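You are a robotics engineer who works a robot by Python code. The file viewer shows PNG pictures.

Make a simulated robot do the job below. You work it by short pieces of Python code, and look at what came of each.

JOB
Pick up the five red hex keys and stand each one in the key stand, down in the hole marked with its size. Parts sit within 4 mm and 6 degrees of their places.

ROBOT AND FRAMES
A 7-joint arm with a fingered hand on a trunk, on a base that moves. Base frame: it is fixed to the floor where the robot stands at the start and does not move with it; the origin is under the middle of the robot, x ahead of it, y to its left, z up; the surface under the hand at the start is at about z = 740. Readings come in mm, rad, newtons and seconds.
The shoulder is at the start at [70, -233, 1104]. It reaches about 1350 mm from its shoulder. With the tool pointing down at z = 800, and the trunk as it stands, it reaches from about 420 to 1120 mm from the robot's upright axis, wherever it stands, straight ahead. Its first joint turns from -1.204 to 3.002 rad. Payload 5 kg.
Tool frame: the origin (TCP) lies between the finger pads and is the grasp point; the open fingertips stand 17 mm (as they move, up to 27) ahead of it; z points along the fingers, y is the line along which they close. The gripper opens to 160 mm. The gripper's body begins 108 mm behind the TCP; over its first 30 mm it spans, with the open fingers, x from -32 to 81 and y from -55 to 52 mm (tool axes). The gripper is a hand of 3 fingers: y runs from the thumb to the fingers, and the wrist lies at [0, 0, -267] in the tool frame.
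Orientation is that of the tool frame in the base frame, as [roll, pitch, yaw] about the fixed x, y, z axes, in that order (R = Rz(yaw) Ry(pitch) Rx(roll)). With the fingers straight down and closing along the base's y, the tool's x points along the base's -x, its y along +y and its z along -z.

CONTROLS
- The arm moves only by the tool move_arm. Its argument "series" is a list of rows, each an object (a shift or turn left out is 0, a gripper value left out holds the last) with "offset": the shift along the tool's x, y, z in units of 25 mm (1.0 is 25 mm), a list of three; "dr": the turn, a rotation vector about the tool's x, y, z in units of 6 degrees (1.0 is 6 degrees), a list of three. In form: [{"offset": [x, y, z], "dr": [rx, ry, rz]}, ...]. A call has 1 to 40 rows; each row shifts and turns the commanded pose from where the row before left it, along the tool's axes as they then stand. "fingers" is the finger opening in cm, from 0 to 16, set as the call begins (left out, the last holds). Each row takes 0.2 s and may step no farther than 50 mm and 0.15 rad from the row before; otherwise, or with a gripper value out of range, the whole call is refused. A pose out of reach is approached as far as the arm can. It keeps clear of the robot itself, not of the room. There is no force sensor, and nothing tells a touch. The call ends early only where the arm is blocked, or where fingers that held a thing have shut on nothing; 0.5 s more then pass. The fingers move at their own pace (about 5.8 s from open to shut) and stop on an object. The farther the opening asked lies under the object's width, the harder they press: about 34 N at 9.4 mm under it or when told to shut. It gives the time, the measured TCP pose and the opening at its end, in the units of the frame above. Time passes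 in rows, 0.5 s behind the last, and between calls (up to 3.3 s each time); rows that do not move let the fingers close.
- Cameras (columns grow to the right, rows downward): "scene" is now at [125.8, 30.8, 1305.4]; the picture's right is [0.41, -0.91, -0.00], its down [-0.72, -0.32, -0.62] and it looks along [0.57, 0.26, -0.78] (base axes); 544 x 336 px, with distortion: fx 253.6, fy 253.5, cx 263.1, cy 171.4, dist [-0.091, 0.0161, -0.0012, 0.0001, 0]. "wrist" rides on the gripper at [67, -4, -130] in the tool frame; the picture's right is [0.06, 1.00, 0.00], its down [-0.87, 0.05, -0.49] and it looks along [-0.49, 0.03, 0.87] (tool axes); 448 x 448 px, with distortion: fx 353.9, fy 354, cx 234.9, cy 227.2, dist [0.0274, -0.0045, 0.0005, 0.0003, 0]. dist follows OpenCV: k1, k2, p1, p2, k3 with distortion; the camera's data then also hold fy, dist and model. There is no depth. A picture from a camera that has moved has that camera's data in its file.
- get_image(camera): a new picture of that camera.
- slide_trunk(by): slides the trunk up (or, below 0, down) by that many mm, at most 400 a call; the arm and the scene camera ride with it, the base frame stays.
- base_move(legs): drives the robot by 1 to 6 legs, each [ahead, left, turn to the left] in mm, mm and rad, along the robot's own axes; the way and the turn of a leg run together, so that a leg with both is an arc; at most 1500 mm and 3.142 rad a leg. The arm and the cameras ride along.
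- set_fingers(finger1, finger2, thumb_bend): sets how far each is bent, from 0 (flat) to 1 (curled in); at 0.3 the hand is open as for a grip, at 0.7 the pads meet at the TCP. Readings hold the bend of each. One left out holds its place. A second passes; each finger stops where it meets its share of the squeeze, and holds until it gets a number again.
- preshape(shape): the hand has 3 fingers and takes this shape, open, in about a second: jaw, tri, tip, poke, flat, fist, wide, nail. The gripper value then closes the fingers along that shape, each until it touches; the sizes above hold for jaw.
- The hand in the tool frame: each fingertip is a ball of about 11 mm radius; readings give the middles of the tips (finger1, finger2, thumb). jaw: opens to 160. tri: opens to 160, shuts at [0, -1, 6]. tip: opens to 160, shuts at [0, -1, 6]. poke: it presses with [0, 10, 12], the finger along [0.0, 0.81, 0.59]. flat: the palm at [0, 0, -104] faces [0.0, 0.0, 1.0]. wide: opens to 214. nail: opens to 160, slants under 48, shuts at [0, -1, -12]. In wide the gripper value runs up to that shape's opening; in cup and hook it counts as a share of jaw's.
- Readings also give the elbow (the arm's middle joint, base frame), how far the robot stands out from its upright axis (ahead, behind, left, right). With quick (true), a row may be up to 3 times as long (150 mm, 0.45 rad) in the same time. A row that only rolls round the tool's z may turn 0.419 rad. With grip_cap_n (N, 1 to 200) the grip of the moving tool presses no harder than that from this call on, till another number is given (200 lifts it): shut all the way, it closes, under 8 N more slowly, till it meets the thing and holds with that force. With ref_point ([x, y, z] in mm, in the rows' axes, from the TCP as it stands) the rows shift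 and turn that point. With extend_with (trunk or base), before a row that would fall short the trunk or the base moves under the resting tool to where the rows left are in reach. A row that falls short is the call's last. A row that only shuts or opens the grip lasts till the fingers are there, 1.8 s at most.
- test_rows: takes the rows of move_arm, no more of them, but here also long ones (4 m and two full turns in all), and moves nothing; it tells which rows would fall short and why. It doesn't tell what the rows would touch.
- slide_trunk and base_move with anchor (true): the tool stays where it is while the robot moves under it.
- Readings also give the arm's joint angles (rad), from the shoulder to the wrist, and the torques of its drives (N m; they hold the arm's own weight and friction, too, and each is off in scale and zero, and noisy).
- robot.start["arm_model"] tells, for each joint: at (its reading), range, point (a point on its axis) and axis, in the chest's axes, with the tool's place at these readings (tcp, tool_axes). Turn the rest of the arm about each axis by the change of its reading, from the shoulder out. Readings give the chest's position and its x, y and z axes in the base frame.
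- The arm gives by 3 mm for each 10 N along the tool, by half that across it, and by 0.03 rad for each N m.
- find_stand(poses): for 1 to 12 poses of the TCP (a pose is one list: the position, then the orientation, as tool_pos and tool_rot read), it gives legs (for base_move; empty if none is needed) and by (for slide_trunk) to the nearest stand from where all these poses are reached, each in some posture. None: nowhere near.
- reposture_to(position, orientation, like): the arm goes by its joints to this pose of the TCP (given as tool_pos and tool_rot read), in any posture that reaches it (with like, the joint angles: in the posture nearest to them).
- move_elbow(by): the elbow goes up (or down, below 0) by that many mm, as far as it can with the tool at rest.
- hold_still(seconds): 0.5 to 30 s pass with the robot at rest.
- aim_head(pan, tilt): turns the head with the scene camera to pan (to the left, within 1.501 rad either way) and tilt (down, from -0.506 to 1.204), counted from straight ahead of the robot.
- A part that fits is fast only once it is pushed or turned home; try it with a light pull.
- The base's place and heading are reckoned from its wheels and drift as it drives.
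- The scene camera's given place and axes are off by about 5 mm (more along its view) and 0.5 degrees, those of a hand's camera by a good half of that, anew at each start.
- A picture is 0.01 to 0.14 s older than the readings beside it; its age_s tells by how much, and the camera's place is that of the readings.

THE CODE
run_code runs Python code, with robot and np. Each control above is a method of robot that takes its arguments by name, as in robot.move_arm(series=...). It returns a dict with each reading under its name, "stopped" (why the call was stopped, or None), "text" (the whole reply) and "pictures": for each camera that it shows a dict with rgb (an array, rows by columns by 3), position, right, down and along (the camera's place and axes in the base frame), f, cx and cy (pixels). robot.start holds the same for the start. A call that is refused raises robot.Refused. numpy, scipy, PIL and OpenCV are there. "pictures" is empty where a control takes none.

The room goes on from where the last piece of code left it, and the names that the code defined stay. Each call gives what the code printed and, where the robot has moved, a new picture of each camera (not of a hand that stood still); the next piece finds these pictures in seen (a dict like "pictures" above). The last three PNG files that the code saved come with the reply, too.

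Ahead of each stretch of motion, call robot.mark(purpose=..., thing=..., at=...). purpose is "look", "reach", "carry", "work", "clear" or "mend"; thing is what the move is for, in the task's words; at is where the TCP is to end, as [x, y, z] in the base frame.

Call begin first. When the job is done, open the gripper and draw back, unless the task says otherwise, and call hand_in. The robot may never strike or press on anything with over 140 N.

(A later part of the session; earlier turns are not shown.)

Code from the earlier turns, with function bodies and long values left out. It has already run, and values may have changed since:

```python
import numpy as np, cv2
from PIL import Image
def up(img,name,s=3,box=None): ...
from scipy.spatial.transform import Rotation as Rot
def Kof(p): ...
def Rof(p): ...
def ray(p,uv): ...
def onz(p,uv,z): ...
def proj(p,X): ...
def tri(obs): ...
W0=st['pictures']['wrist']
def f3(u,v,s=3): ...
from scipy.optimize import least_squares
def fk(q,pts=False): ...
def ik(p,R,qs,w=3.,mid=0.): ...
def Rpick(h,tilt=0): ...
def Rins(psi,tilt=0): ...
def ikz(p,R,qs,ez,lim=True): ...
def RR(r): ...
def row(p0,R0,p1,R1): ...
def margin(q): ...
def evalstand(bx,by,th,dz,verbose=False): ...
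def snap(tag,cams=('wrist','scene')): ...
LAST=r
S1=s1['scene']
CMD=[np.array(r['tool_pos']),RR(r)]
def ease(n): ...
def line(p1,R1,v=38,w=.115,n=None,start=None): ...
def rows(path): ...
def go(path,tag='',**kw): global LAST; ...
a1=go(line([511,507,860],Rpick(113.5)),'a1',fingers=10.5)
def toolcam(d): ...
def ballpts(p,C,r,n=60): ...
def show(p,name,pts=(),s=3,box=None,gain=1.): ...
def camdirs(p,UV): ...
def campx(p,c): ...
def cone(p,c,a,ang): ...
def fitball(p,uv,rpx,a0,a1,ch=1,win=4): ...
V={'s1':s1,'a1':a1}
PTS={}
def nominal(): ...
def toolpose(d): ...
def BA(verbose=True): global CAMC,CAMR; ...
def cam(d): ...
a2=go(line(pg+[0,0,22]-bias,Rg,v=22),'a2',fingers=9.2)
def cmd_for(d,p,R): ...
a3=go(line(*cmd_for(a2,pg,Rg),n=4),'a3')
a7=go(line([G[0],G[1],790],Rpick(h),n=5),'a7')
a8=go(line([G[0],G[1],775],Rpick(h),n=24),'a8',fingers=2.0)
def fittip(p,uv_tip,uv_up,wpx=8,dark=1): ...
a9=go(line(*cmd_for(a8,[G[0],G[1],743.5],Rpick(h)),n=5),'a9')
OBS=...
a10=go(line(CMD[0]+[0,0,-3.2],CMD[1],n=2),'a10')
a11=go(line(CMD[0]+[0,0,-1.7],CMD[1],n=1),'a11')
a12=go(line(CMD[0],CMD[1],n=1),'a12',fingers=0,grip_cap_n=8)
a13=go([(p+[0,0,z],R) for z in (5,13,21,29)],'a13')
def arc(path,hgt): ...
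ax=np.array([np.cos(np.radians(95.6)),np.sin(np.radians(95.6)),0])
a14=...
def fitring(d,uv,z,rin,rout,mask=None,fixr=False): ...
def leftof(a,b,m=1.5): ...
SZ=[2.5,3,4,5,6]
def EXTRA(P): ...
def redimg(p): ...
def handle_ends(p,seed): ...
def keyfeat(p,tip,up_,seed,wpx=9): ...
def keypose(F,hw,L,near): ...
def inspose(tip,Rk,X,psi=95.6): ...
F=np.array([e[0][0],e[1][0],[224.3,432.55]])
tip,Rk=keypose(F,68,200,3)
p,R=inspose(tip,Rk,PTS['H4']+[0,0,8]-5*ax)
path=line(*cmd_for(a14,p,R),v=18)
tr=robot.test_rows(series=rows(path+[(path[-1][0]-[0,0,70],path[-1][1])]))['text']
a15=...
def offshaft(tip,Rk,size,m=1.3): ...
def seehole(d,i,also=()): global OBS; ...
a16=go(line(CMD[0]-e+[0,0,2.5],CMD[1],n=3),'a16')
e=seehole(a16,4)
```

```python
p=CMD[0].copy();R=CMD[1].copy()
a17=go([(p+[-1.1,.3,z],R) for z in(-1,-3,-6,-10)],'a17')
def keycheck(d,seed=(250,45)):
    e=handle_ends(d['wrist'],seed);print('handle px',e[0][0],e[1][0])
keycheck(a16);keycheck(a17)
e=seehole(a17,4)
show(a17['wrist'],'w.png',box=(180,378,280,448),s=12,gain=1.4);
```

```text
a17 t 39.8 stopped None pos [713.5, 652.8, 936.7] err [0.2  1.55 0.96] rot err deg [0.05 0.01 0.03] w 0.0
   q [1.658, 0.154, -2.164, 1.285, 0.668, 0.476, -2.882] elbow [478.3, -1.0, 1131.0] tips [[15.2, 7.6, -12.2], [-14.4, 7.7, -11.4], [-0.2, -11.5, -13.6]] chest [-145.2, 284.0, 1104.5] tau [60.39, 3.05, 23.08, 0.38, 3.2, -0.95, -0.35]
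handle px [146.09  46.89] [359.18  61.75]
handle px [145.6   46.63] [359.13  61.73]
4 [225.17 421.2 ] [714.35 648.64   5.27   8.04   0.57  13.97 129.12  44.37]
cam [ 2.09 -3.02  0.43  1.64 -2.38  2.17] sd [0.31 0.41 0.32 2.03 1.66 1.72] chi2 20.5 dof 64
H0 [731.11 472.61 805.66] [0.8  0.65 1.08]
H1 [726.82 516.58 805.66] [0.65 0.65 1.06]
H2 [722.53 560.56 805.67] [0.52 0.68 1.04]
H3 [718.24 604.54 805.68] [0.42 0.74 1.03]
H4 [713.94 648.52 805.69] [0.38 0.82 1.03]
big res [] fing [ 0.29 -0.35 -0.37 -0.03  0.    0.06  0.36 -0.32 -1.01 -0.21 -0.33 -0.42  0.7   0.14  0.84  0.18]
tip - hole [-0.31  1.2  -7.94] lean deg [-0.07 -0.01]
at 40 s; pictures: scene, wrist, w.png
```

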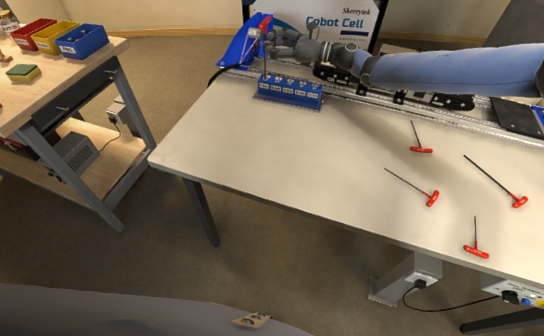

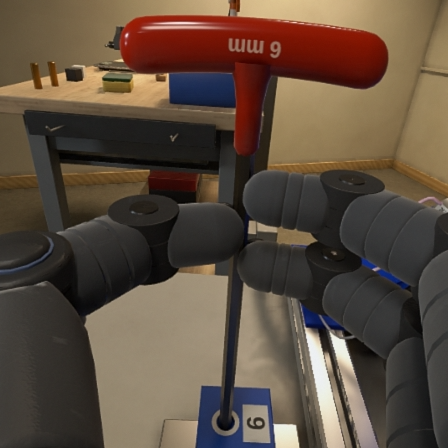

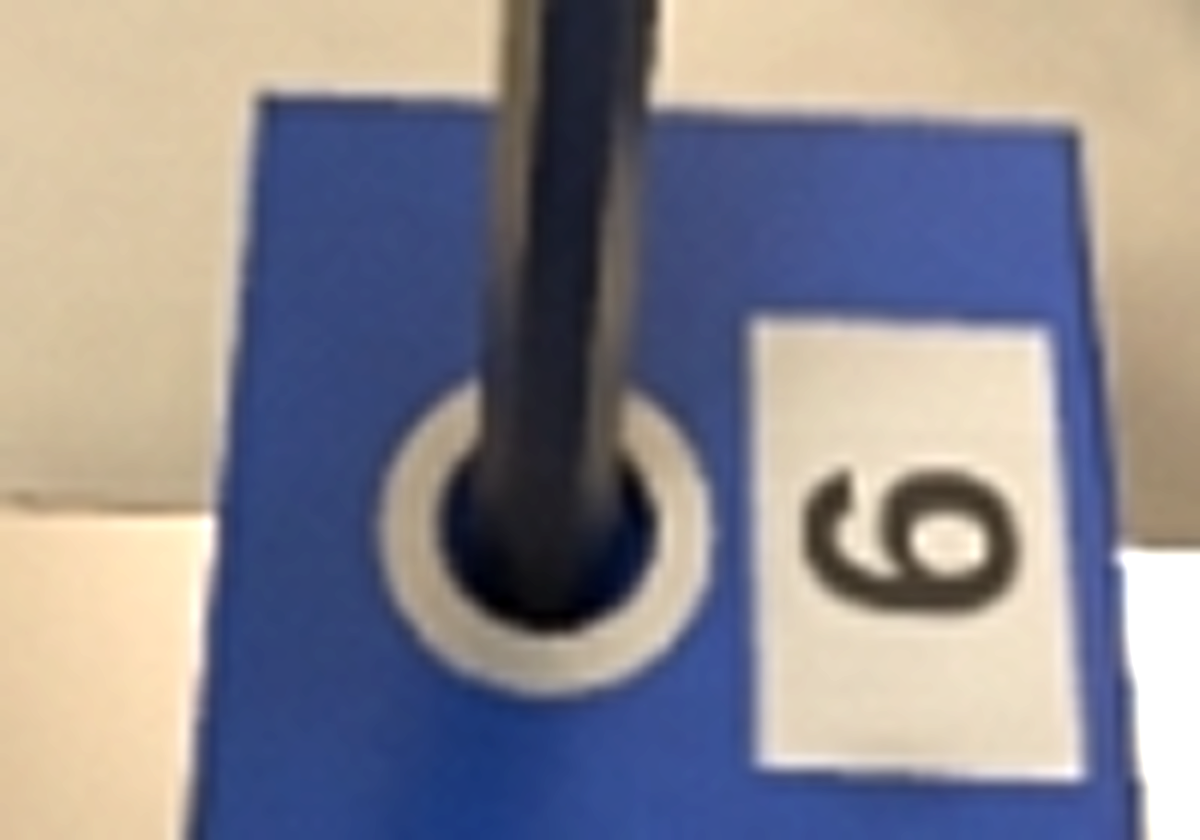

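```python
a18=go(line(CMD[0]+[.2,-.8,-38],CMD[1],n=7),'a18');keycheck(a18)
e=seehole(a18,4)
show(a18['wrist'],'w.png',gain=1.2);
```

```text
a18 t 41.8 stopped None pos [713.9, 650.6, 898.9] err [0.4  0.15 1.16] rot err deg [ 0.07 -0.05 -0.25] w 0.0
   q [1.611, 0.145, -2.173, 1.255, 0.681, 0.489, -2.909] elbow [481.9, 5.0, 1109.0] tips [[15.2, 7.6, -12.2], [-14.4, 7.7, -11.4], [-0.2, -11.5, -13.6]] chest [-145.3, 284.0, 1104.5] tau [58.06, 2.73, 22.61, -0.18, 2.87, -0.79, -0.22]
handle px [145.93  46.85] [359.11  61.77]
4 [227.87 375.89] [713.31 647.19   5.29   8.04   0.49  17.44 142.17  57.35]
cam [ 2.03 -2.96  0.42  1.7  -2.35  2.52] sd [0.31 0.4  0.32 2.02 1.66 1.7 ] chi2 24.5 dof 66
H0 [731.03 472.54 805.46] [0.79 0.65 1.06]
H1 [726.72 516.51 805.47] [0.64 0.65 1.04]
H2 [722.41 560.47 805.48] [0.5  0.68 1.02]
H3 [718.11 604.44 805.48] [0.4  0.74 1.01]
H4 [713.8  648.41 805.49] [0.34 0.82 1.  ]
big res [] fing [ 0.2  -0.3  -0.4  -0.02 -0.01  0.09  0.28 -0.25 -0.99 -0.18 -0.42 -0.37  0.66  0.15  0.81  0.21]
tip - hole [  0.34  -0.4  -44.89] lean deg [-0.15 -0.07]
at 42 s; pictures: scene, wrist, w.png
```

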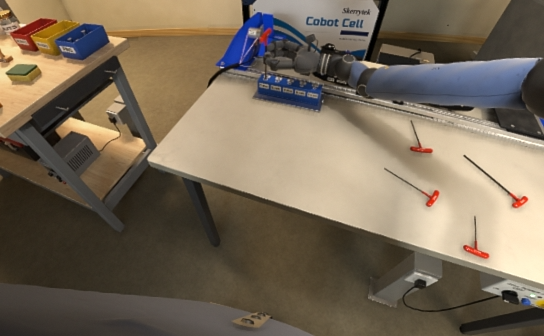

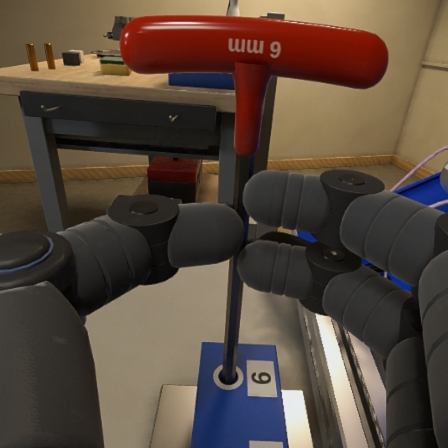

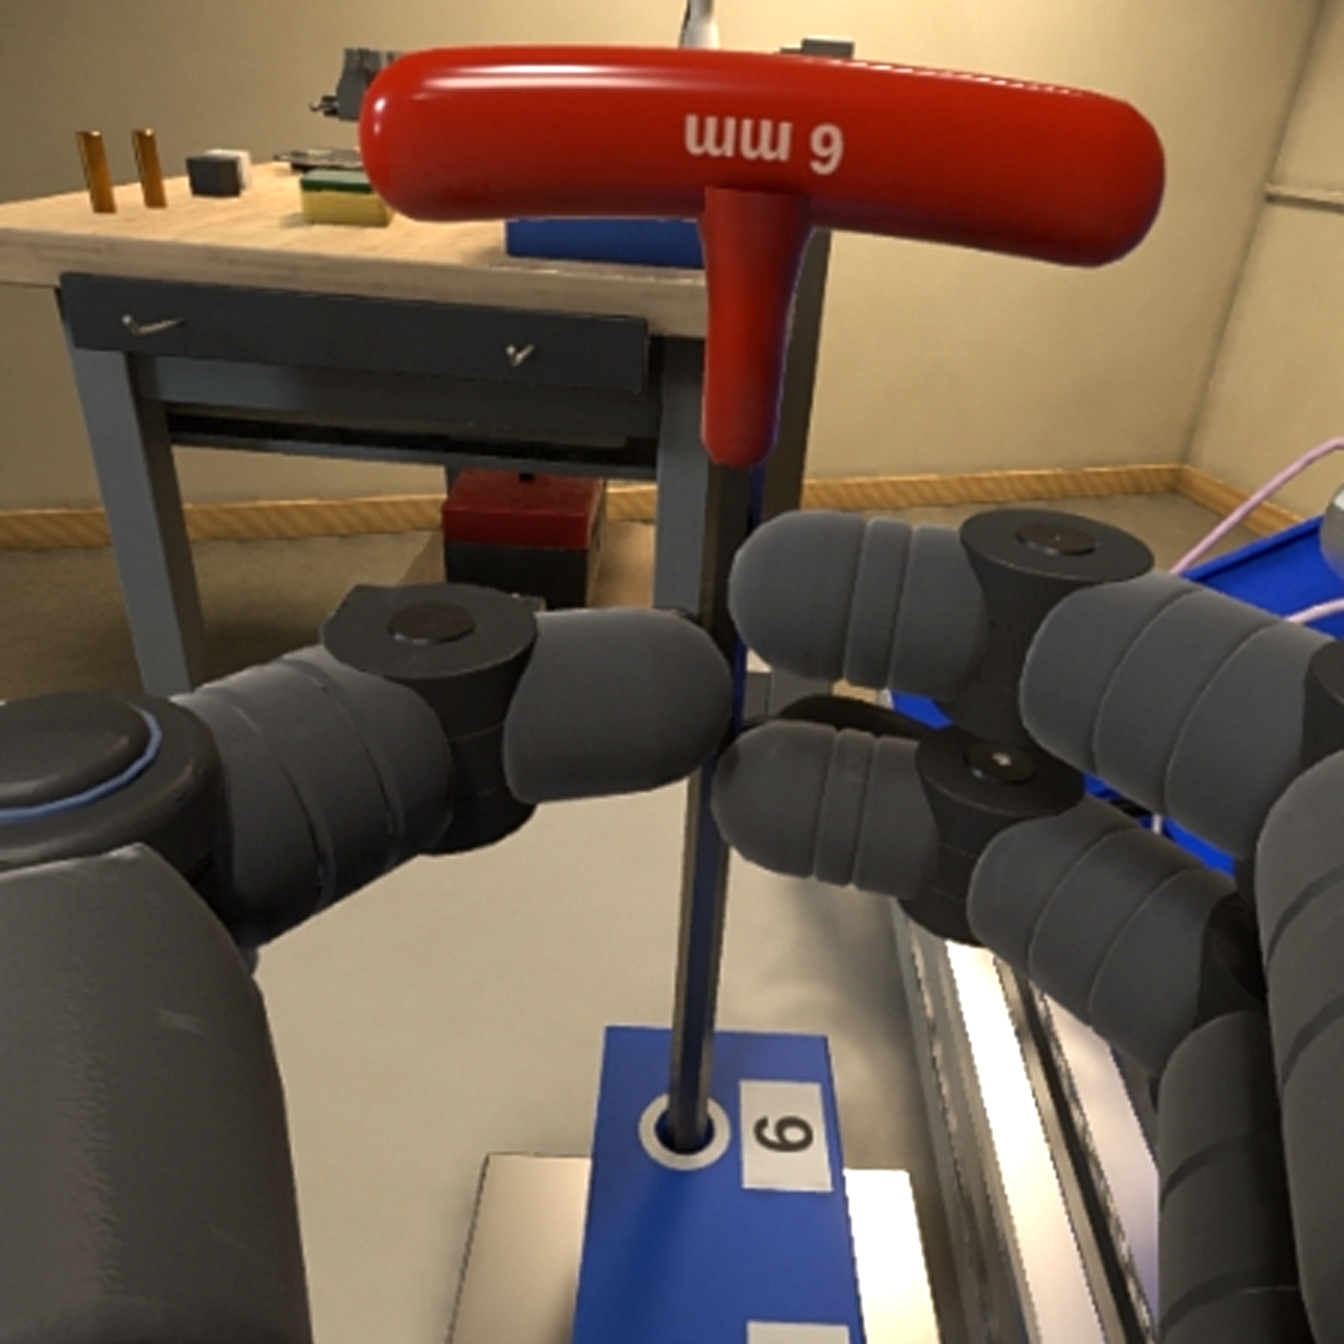

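```python
a19=go(line(CMD[0]+[-.4,.2,-12],CMD[1],n=4),'a19');keycheck(a19)
e=seehole(a19,4)
```

```text
a19 t 43.1 stopped None pos [714.5, 652.7, 889.2] err [1.4  2.05 3.46] rot err deg [ 0.13 -0.14 -0.14] w 0.0
   q [1.597, 0.14, -2.175, 1.244, 0.684, 0.494, -2.916] elbow [478.0, 7.7, 1097.7] tips [[15.2, 7.6, -12.2], [-14.4, 7.7, -11.4], [-0.2, -11.5, -13.6]] chest [-145.4, 283.6, 1105.1] tau [53.23, 1.69, 17.44, -0.91, 1.5, -0.36, -0.25]
handle px [145.61  37.64] [361.01  52.81]
4 [229.48 363.59] [714.09 649.4    5.26   8.09   0.5   13.51 139.89  52.5 ]
cam [ 1.95 -2.99  0.37  1.57 -2.23  2.48] sd [0.31 0.4  0.32 2.02 1.66 1.69] chi2 26.5 dof 68
H0 [731.03 472.55 805.65] [0.79 0.65 1.04]
H1 [726.74 516.51 805.66] [0.63 0.65 1.01]
H2 [722.44 560.47 805.66] [0.49 0.68 0.99]
H3 [718.14 604.43 805.67] [0.38 0.74 0.98]
H4 [713.85 648.4  805.68] [0.32 0.81 0.98]
big res [] fing [ 0.25 -0.32 -0.38 -0.04  0.    0.07  0.32 -0.28 -0.98 -0.2  -0.37 -0.39  0.68  0.13  0.83  0.19]
tip - hole [  0.06   0.53 -55.53] lean deg [-0.17 -0.06]
at 43 s; pictures: scene, wrist
```

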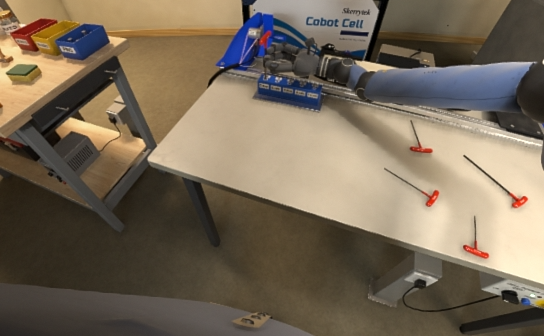

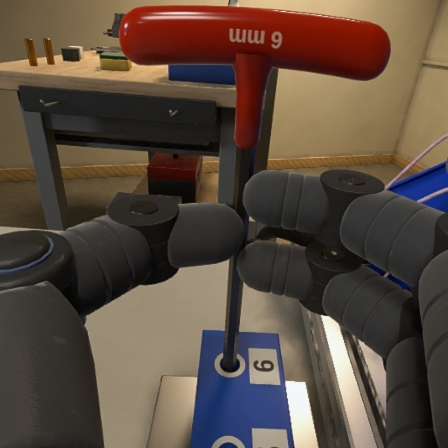

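```python
p=CMD[0].copy();R=CMD[1].copy()
end=p-70*ax+[0,0,30]
robot.mark(purpose='clear',thing='6 mm red hex key',at=[float(v) for v in end])
path=[(p+[0,0,1],R),(p+[0,0,1.5],R),(p+[0,0,2],R)]+line(end,R,n=4,start=(p+[0,0,2],R))
a20=go(path,'a20',fingers=2.0)
show(a20['wrist'],'w.png',gain=1.2);show(a20['scene'],'s.png',box=(364,100,544,280),s=7);
```

```text
a20 t 46.0 stopped None pos [721.1, 582.2, 916.4] err [1.17 1.22 0.66] rot err deg [ 0.15 -0.2  -0.02] w 19.5
   q [1.646, 0.248, -2.185, 1.33, 0.691, 0.529, -2.913] elbow [472.3, -54.4, 1127.7] tips [[14.5, 20.4, -11.9], [-14.5, 20.0, -10.9], [0.5, -22.2, -12.7]] chest [-144.9, 283.3, 1105.0] tau [57.88, 2.45, 21.66, -0.92, 2.79, -0.63, -0.26]
at 46 s; pictures: scene, wrist, w.png, s.png
```

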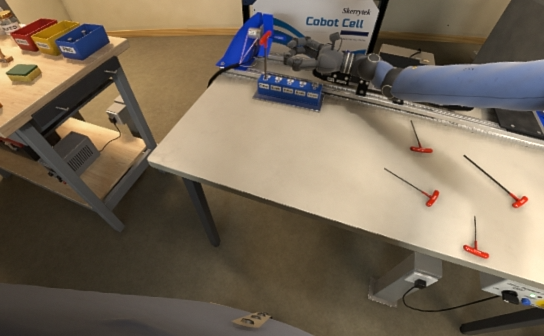

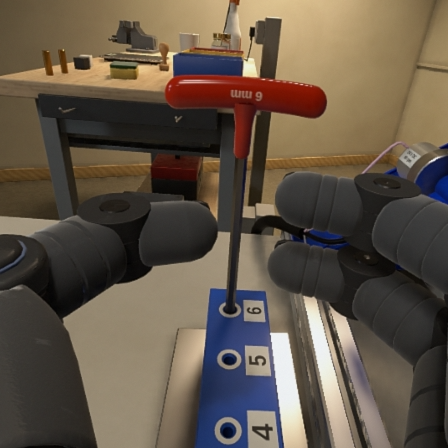

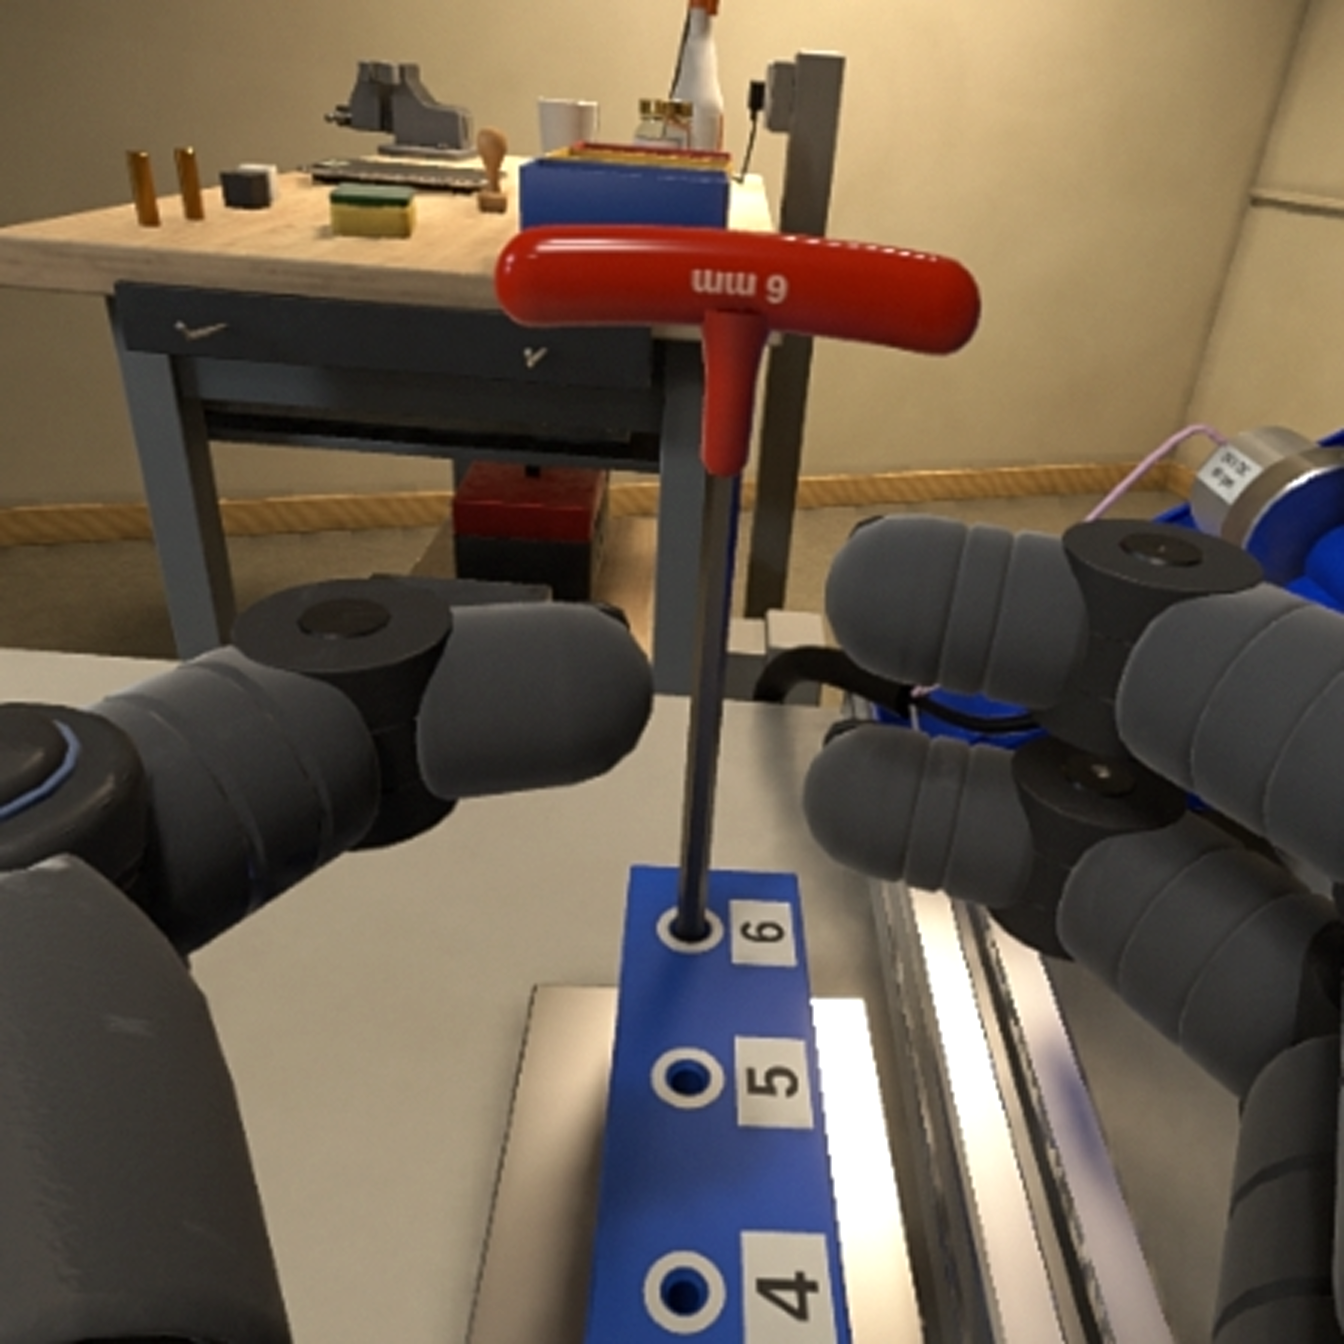

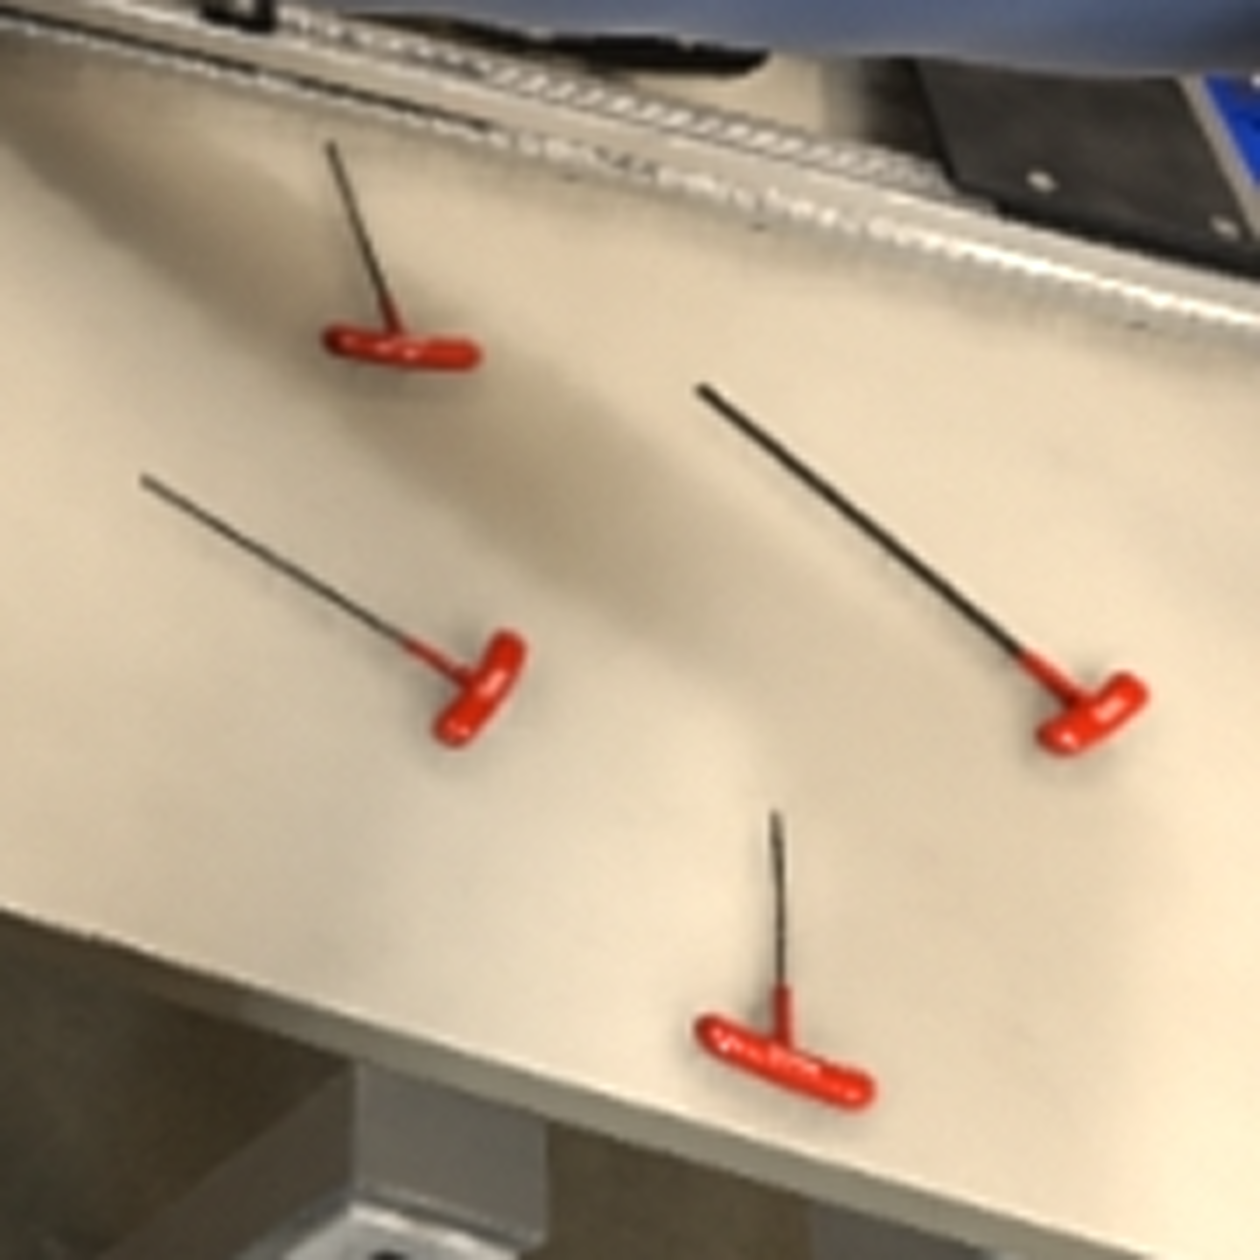

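```python
V['a20']=a20
for j in(3,2):
    c,x=fitring(a20,proj(cam(a20),PTS['H%d'%j]),805.7,SZ[j]/2+2.2,SZ[j]/2+5);print(j,c,x);OBS.append(('a20','H%d'%j,c,.15))
BA('H')
sc=[(PTS['A1'],f3(846,398)),(PTS['A2'],f3(849,441)),(PTS['At']-[0,0,3],f3(657,419)),(PTS['H0'],f3(943,263)),(PTS['H1'],f3(906,257)),(PTS['H2'],f3(870,251)),(PTS['H3'],f3(835,245))]
def scam(p,x):
    R=Rof(p);q=dict(p);R2=R@Rot.from_rotvec(x[3:]/1000).as_matrix();q.update(position=p['position']+R@x[:3],right=R2[:,0],down=R2[:,1],along=R2[:,2]);return q
def calscene():
    global SX
    o=least_squares(lambda x:np.r_[((proj(scam(S1,x),[s[0] for s in sc])-[s[1] for s in sc])/.4).ravel(),x[:3]/5,x[3:]/9],np.zeros(6));SX=o.x;print(SX,o.fun[:-6])
calscene()
KP={'B':((1299,595),(1155,505)),'C':((1265,449),(1235,362)),'D':((1561,606),(1393,466)),'E':((1430,754),(1426,648))}
def keyloc(k):
    C=scam(S1,SX);H=onz(C,f3(*KP[k][0]),746);T=onz(C,f3(*KP[k][1]),741);u=T-H;L=np.linalg.norm(u);u/=L;h=np.degrees(np.arctan2(u[1],u[0]));print(k,H,T,round(L,1),round(h,1));return H,T,u,h
for k in KP: keyloc(k)
def Rbr(beta,rho,psi=95.6):
    return Rot.from_euler('z',psi,degrees=True).as_matrix()@Rot.from_euler('y',-beta,degrees=True).as_matrix()@Rpick(0)@Rot.from_euler('z',rho,degrees=True).as_matrix()
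def swing(p1,R1,br0,br1,hgt=0,w=.135,v=42,pf=None):
    p0,R0=CMD;p1=np.array(p1,float);e0=Rot.from_matrix(Rbr(*br0).T@R0).as_rotvec();e1=Rot.from_matrix(Rbr(*br1).T@R1).as_rotvec()
    def at(s):
        b=np.array(br0)*(1-s)+np.array(br1)*s
        return (pf(s) if pf else p0+(p1-p0)*s+[0,0,hgt*np.sin(np.pi*s)]),Rbr(*b)@Rot.from_rotvec(e0*(1-s)+e1*s).as_matrix()
    for n in range(8,41):
        sp=np.minimum(1,np.minimum(np.arange(1,n+1),np.arange(n,0,-1))/3.);path=[at(s) for s in np.cumsum(sp)/sp.sum()]
        rr=rows(path)
        if max(np.linalg.norm(r['offset'])*25 for r in rr)<v and max(np.radians(np.linalg.norm(r['dr'])*6) for r in rr)<w: break
    return path
def preview(path,tipl=0,k=3):
    q=np.array(LAST['joint angles'])
    for i,(p,R) in enumerate(path):
        q,e=ik(p,R,q,w=1);P=fk(q,True)[2]
        if i%k==0 or i==len(path)-1: print(p.round(),'tip',(p+R@[-tipl,0,-4]).round(),'cam',(p+R@[85,0,-130]).round(),q,round(e,1),'el',P[3].round(),'wr',P[5].round())
H,Tp,u,h=keyloc('D');G=H+u*62
path=swing([G[0],G[1],830],Rpick(h),(90,-180),(0,95.6-h),hgt=50);print(len(path));preview(path)
print(robot.test_rows(series=rows(path))['text'])
```

```text
3 [228.84 358.58] [718.6  605.07   4.65   7.55   0.61  16.85 145.55  45.55]
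2 [227.65 429.82] [722.94 560.98   4.11   6.93   0.57  14.76 141.83  44.67]
cam [ 1.93 -2.9   0.32  1.92 -2.41  2.44] sd [0.3  0.39 0.32 1.98 1.56 1.58] chi2 27.7 dof 72
H0 [731.28 472.51 805.84] [0.62 0.5  0.85]
H1 [726.94 516.45 805.84] [0.5  0.49 0.82]
H2 [722.61 560.39 805.85] [0.41 0.53 0.8 ]
H3 [718.27 604.34 805.86] [0.33 0.6  0.78]
H4 [713.93 648.28 805.87] [0.3  0.69 0.78]
big res [] fing [ 0.26 -0.34 -0.37 -0.03  0.01  0.08  0.35 -0.3  -0.96 -0.19 -0.36 -0.41  0.69  0.14  0.83  0.19]
[-3.32  5.84 -3.91 -1.15 -2.66  1.76] [-0.32 -1.93 -0.96  1.2   0.47  1.13  1.09  1.16  0.67  0.21 -0.03 -0.54 -1.   -1.09]
B [469.75  49.04 746.  ] [526.93 185.51 741.  ] 148.1 67.3
C [648.54  87.53 746.  ] [789.37 124.65 741.  ] 145.7 14.8
D [ 559.4  -192.37  746.  ] [689.   -47.61 741.  ] 194.4 48.2
E [353.63 -59.52 746.  ] [462.26 -65.34 741.  ] 108.9 -3.1
D [ 559.4  -192.37  746.  ] [689.   -47.61 741.  ] 194.4 48.2
34
[719. 573. 916.] tip [719. 569. 917.] cam [ 734.  445. 1003.] [ 1.65  0.26 -2.18  1.33  0.68  0.55 -2.87] 0.0 el [ 470.  -60. 1124.] wr [744. 308. 920.]
[709. 513. 922.] tip [709. 509. 923.] cam [ 750.  399. 1019.] [ 1.74  0.37 -2.2   1.45  0.52  0.58 -2.61] 0.0 el [ 451. -118. 1172.] wr [734. 250. 961.]
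[698. 445. 927.] tip [698. 441. 929.] cam [ 765.  344. 1025.] [ 1.84  0.47 -2.22  1.55  0.33  0.63 -2.31] 0.0 el [ 423. -171. 1218.] wr [ 722.  191. 1005.]
[686. 376. 930.] tip [687. 373. 932.] cam [ 772.  283. 1020.] [ 1.93  0.55 -2.24  1.63  0.14  0.67 -2.02] 0.0 el [ 391. -214. 1257.] wr [ 709.  136. 1044.]
[675. 308. 930.] tip [676. 305. 932.] cam [ 769.  213. 1008.] [ 2.02  0.61 -2.27  1.68 -0.05  0.71 -1.74] 0.0 el [ 359. -245. 1290.] wr [ 696.   88. 1078.]
[664. 240. 925.] tip [664. 237. 928.] cam [756. 136. 995.] [ 2.11  0.66 -2.31  1.71 -0.24  0.74 -1.48] 0.0 el [ 329. -268. 1318.] wr [ 683.   44. 1105.]
[653. 172. 917.] tip [653. 169. 920.] cam [732.  56. 984.] [ 2.18  0.69 -2.36  1.74 -0.43  0.75 -1.23] 0.0 el [ 304. -283. 1340.] wr [ 669.    4. 1123.]
[642. 104. 904.] tip [642. 102. 907.] cam [698. -21. 978.] [ 2.24  0.71 -2.4   1.75 -0.6   0.73 -0.98] 0.0 el [ 284. -294. 1356.] wr [ 655.  -32. 1133.]
[631.  36. 887.] tip [631.  34. 890.] cam [657. -90. 975.] [ 2.28  0.73 -2.45  1.77 -0.76  0.67 -0.73] 0.0 el [ 269. -302. 1366.] wr [ 641.  -66. 1133.]
[619. -33. 867.] tip [619. -34. 871.] cam [ 613. -146.  973.] [ 2.3   0.75 -2.5   1.78 -0.89  0.59 -0.47] 0.0 el [ 258. -311. 1369.] wr [ 626.  -97. 1126.]
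[ 608. -101.  845.] tip [ 608. -101.  849.] cam [ 570. -188.  968.] [ 2.32  0.77 -2.54  1.79 -1.    0.48 -0.18] 0.0 el [ 249. -320. 1366.] wr [ 611. -127. 1111.]
[ 601. -146.  830.] tip [ 601. -146.  834.] cam [ 544. -210.  960.] [ 2.31  0.79 -2.55  1.79 -1.07  0.39  0.02] 0.0 el [ 245. -331. 1356.] wr [ 601. -146. 1097.]
every row is in reach
fingertips at the last pose, as now bent (base frame): [[576.0, -144.0, 843.0], [596.0, -121.0, 842.0], [618.0, -161.0, 844.0]]
at 46 s; pictures: scene, wrist
```

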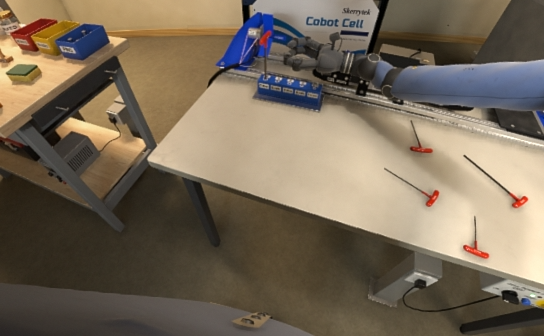

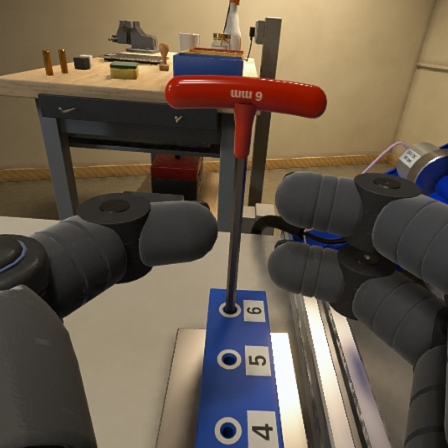

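```python
robot.mark(purpose='reach',thing='5 mm red hex key',at=[float(G[0]),float(G[1]),739])
d1=go(path,'d1');C=cam(d1);show(d1['wrist'],'w.png',[proj(C,[H,Tp])],gain=1.3);
```

```text
d1 t 53.2 stopped None pos [601.5, -145.9, 831.0] err [0.76 0.29 1.  ] rot err deg [ 0.36 -0.12 -0.06] w 19.6
   q [2.166, 0.901, -2.262, 1.785, -1.292, 0.3, -0.033] elbow [241.7, -365.2, 1292.2] tips [[14.5, 20.4, -11.9], [-14.5, 20.0, -10.9], [0.5, -22.2, -12.7]] chest [-146.3, 279.9, 1102.3] tau [41.3, -20.95, 21.19, -2.09, 0.53, -0.29, -0.18]
at 53 s; pictures: scene, wrist, w.png
```

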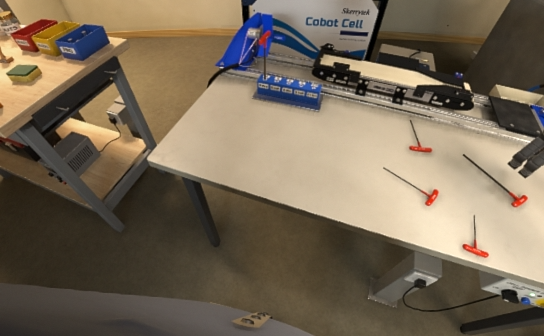

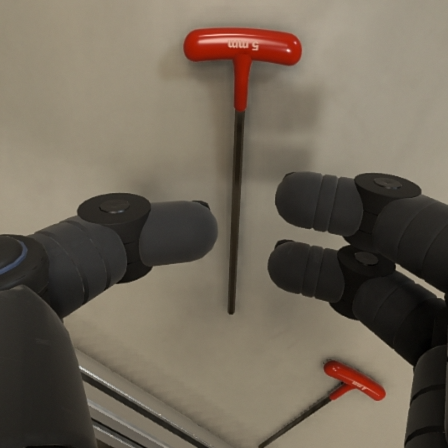

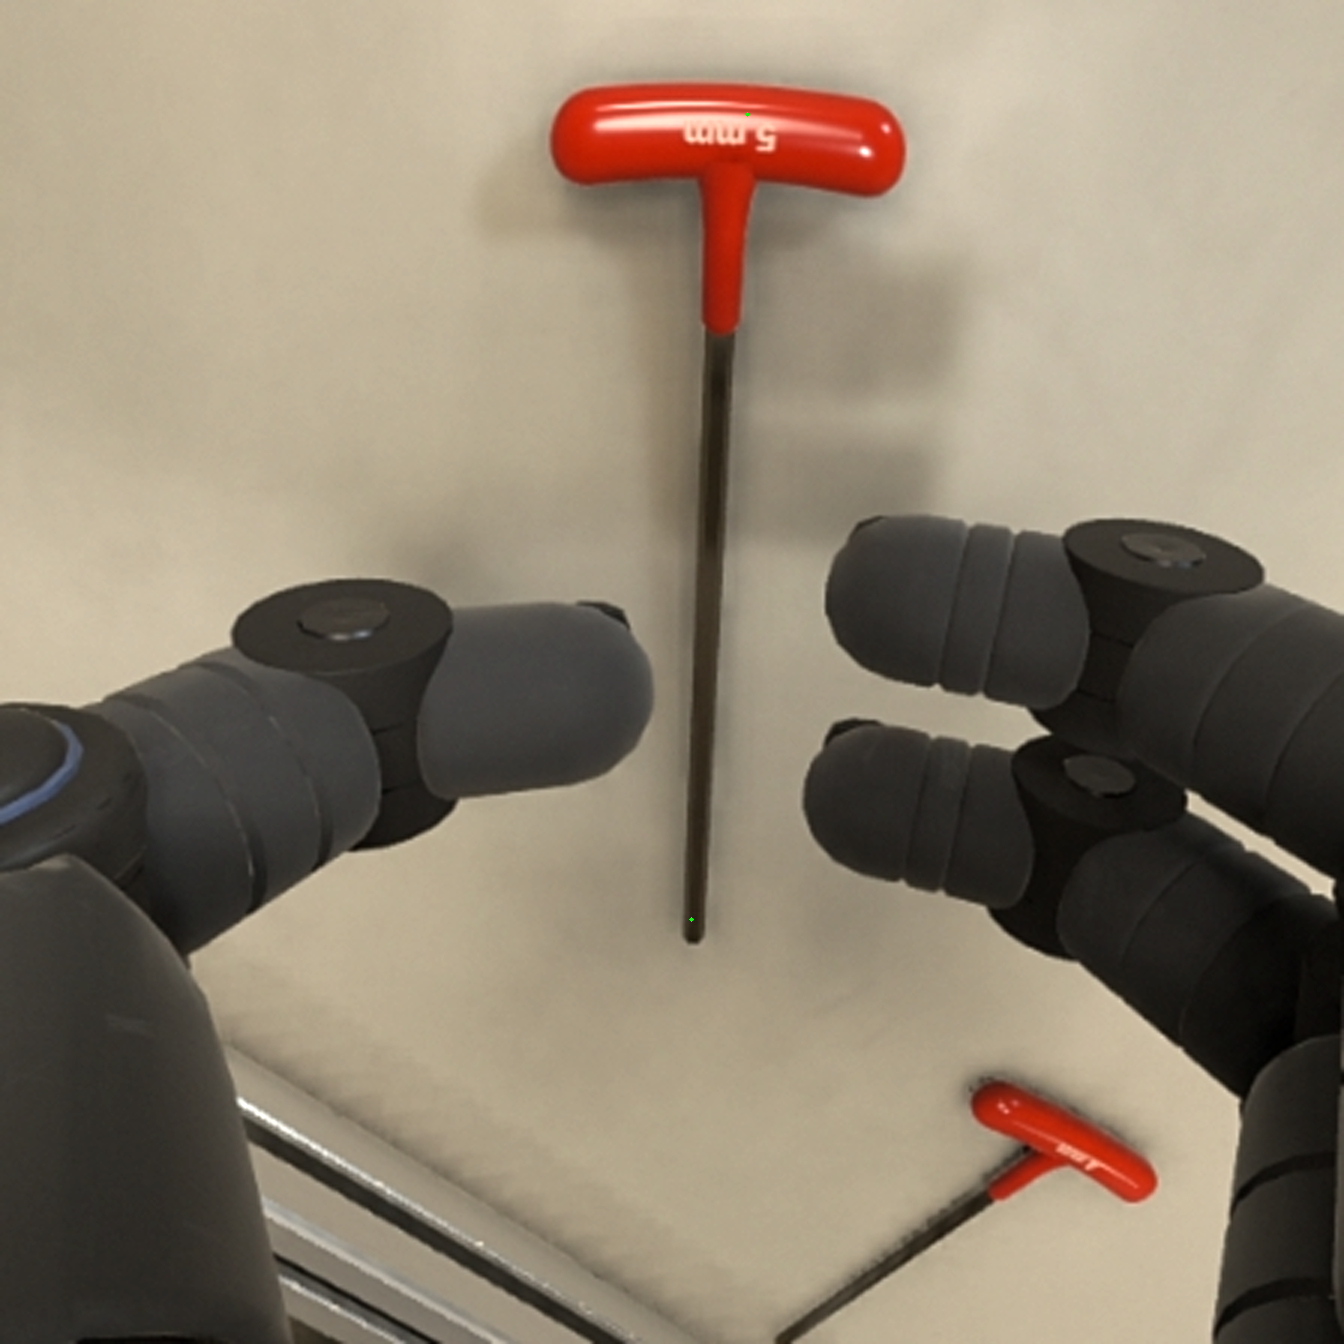

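```python
TZ=739.
def measure(d,k,size,tp,upp,sd,add=True,wpx=8):
    global OBS
    F,e=keyfeat(d['wrist'],tp,upp,sd,wpx);C=cam(d);X=np.array([onz(C,F[0],TZ+7),onz(C,F[1],TZ+7),onz(C,F[2],TZ+size)])
    H=(X[0]+X[1])/2;u=X[2]-H;L=np.linalg.norm(u);u/=L;h=np.degrees(np.arctan2(u[1],u[0]))
    print(d['tag'],F.ravel(),'hw',np.linalg.norm(X[0]-X[1]).round(2),'L',L.round(2),'H',H,'T',X[2],'h',h.round(2),'r',(e[0][1]*np.linalg.norm(X[0]-C['position'])).round(2))
    if add:
        V[d['tag']]=d;OBS=[o for o in OBS if not(o[0]==d['tag'] and o[1][0]==k)]+[(d['tag'],k+n,F[i],.4) for i,n in enumerate('12t')]
        for i,n in enumerate('12t'): PTS.setdefault(k+n,X[i])
    d['F']=F;return H,X[2],u,h
H,Tp,u,h=measure(d1,'D',5,f3(694,943),f3(720,340),(243,45))
G=H+63*u
d2=go(line(*cmd_for(d1,[G[0],G[1],743],Rpick(h)),n=6),'d2')
C=cam(d2);H,Tp,u,h=measure(d2,'D',5,proj(C,Tp),proj(C,H+40*u),proj(C,H))
EX0=EXTRA
def EXTRA(P): return EX0(P)+[(P[k+'1'][2]-P[k+'2'][2])/.2 for k in 'BCDE' if k+'1' in P]
BA('D');t,R=d2['pose']
for n in('D1','D2','Dt'):print(n,R.T@(PTS[n]-t))
show(d2['wrist'],'w.png',[d2['F']],gain=1.5);
```

```text
d1 [198.    46.42 286.8   50.17 230.53 314.08] hw 48.01 L 195.0 H [ 565.03 -190.5   746.  ] T [692.23 -42.7  744.  ] h 49.28 r 7.78
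d2 t 54.8 stopped None pos [606.1, -143.5, 741.5] err [ 0.54 -0.5  -0.01] rot err deg [ 0.11  0.31 -0.14] w 19.6
   q [2.044, 0.883, -2.285, 1.766, -1.194, 0.22, -0.037] elbow [271.7, -362.8, 1253.6] tips [[14.5, 20.4, -11.9], [-14.5, 20.0, -10.9], [0.5, -22.2, -12.7]] chest [-146.1, 280.1, 1102.0] tau [41.92, -16.02, 21.72, -0.8, 0.57, -0.33, -0.28]
d2 [182.9   41.76 332.26  51.14 227.99 417.49] hw 47.37 L 194.77 H [ 564.98 -190.27  746.  ] T [692.18 -42.79 744.  ] h 49.22 r 7.92
cam [ 1.99 -2.97  0.41  1.74 -2.54  2.51] sd [0.3  0.38 0.32 1.92 1.54 1.58] chi2 28.4 dof 76
D1 [ 583.52 -206.07  742.07] [0.55 0.44 2.76]
D2 [ 546.47 -174.23  742.07] [0.54 0.63 2.76]
Dt [692.41 -42.51 743.75] [1.47 1.79 1.87]
big res [] fing [ 0.27 -0.34 -0.36 -0.03  0.01  0.07  0.35 -0.3  -0.98 -0.2  -0.35 -0.41  0.7   0.14  0.84  0.19]
D1 [ 62.79 -24.02   0.26]
D2 [62.89 24.83  0.42]
Dt [-132.17    0.36   -2.65]
at 55 s; pictures: scene, wrist, w.png
```

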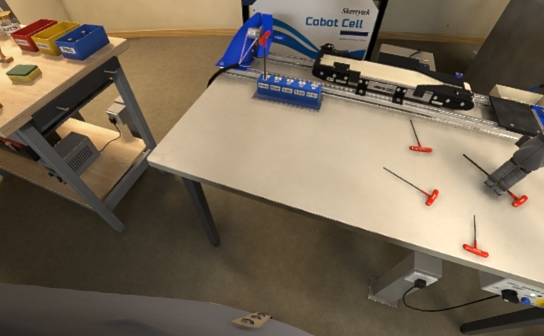

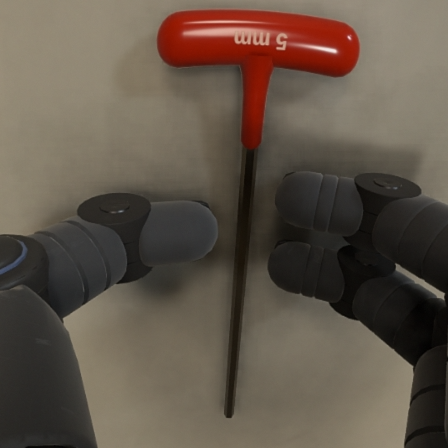

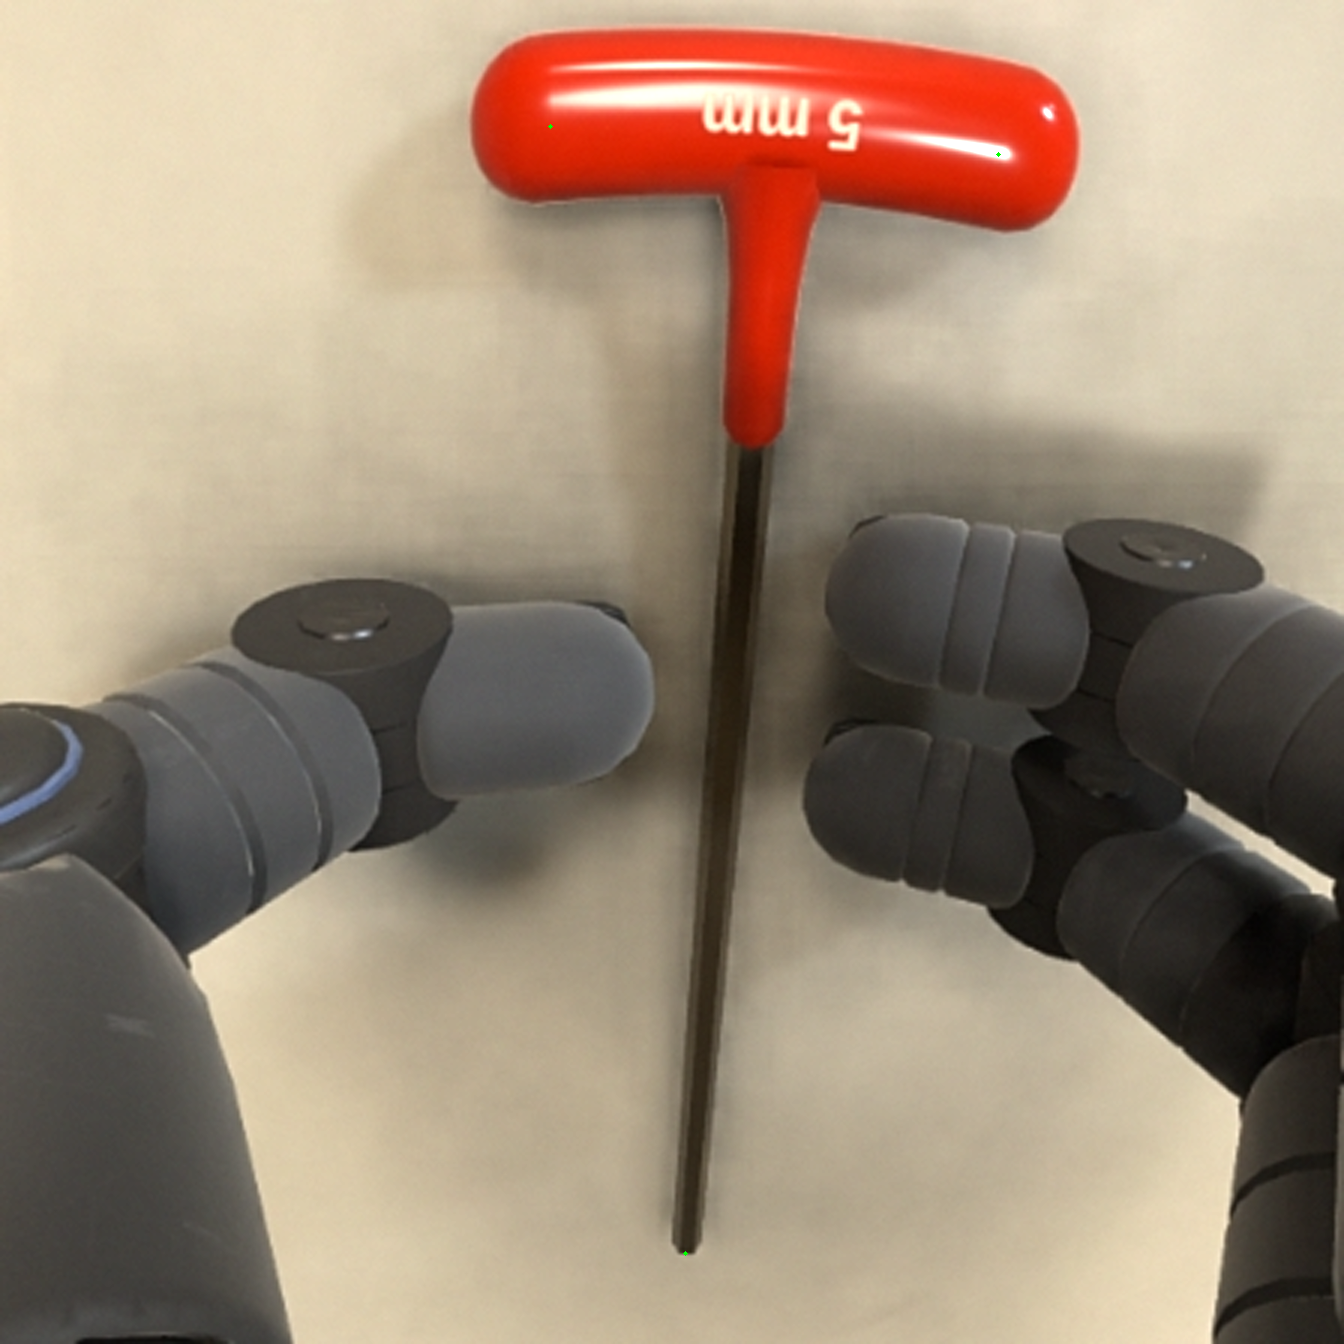

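```python
print(d2['pose'][0])
G=H+63*u+Rpick(h)[:,1]*.8
d3=go(line(*cmd_for(d2,[G[0],G[1],738.6],Rpick(h)),n=2),'d3')
C=cam(d3);H,Tp,u,h=measure(d3,'D',5,proj(C,Tp),proj(C,H+40*u),proj(C,H))
d4=go(line(CMD[0],CMD[1],n=1),'d4',fingers=0,grip_cap_n=8)
for d in(d2,d3,d4): keypose(keyfeat(d['wrist'],d3['F'][2],(248,160),(250,45),11)[0],47.37,194.8,2.5)
robot.mark(purpose='carry',thing='5 mm red hex key',at=[718,608,886])
p=CMD[0].copy();R=CMD[1].copy()
d5=go([(p+[0,0,z],R) for z in (5,13,21,29)],'d5')
Image.fromarray(np.hstack([show(x['wrist'],None,gain=1.6,box=(110,0,410,448),s=3) for x in(d4,d5)])).save('w.png')
```

```text
[ 606.35 -142.83  741.99]
d3 t 55.5 stopped None pos [604.9, -141.8, 738.6] err [0.17 0.41 0.48] rot err deg [ 0.21  0.22 -0.03] w 19.7
   q [2.004, 0.908, -2.222, 1.77, -1.222, 0.192, -0.044] elbow [267.5, -371.5, 1237.4] tips [[14.5, 20.4, -11.9], [-15.0, 21.1, -12.4], [0.5, -22.2, -12.7]] chest [-146.2, 279.8, 1102.2] tau [41.02, -15.02, 20.17, 0.78, 0.57, -0.31, -0.36]
d3 [173.59  40.41 328.47  50.23 224.15 421.17] hw 47.64 L 195.74 H [ 565.05 -190.34  746.  ] T [692.6  -41.87 744.  ] h 49.33 r 7.99
d4 t 57.2 stopped None pos [605.0, -141.6, 738.8] err [0.27 0.61 0.68] rot err deg [ 0.21  0.22 -0.03] w 0.0
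   q [2.004, 0.908, -2.222, 1.77, -1.222, 0.192, -0.044] elbow [267.5, -371.5, 1237.4] tips [[14.5, 9.2, -12.1], [-15.0, 8.6, -12.3], [-0.3, -11.6, -12.7]] chest [-146.3, 280.1, 1102.1] tau [41.66, -15.79, 20.43, -0.78, 0.55, -0.11, -0.34]
tip [-131.75    0.23   -0.4 ] rot deg [1.78 1.02 0.  ] handle [63.02  0.29 -3.86] at x=0 [ 0.    0.27 -2.74] res 0.09
tip [-131.35   -1.93   -2.91] rot deg [ 1.23  1.49 -0.03] handle [63.38 -1.99 -7.97] at x=0 [ 0.   -1.97 -6.32] res 0.06
tip [-131.15   -0.44   -2.58] rot deg [ 1.5   1.47 -0.29] handle [63.58 -1.36 -7.6 ] at x=0 [ 0.   -1.06 -5.96] res 0.08
d5 t 58.4 stopped None pos [606.5, -141.4, 767.0] err [ 1.77  0.81 -0.12] rot err deg [ 0.3   0.14 -0.03] w 0.0
   q [2.035, 0.911, -2.204, 1.775, -1.26, 0.215, -0.047] elbow [261.4, -371.1, 1246.3] tips [[14.8, 8.2, -12.3], [-15.6, 7.7, -12.2], [-0.3, -11.6, -12.7]] chest [-146.2, 280.1, 1102.1] tau [42.6, -16.13, 20.9, -1.39, 0.46, -0.13, -0.35]
at 58 s; pictures: scene, wrist, w.png
```

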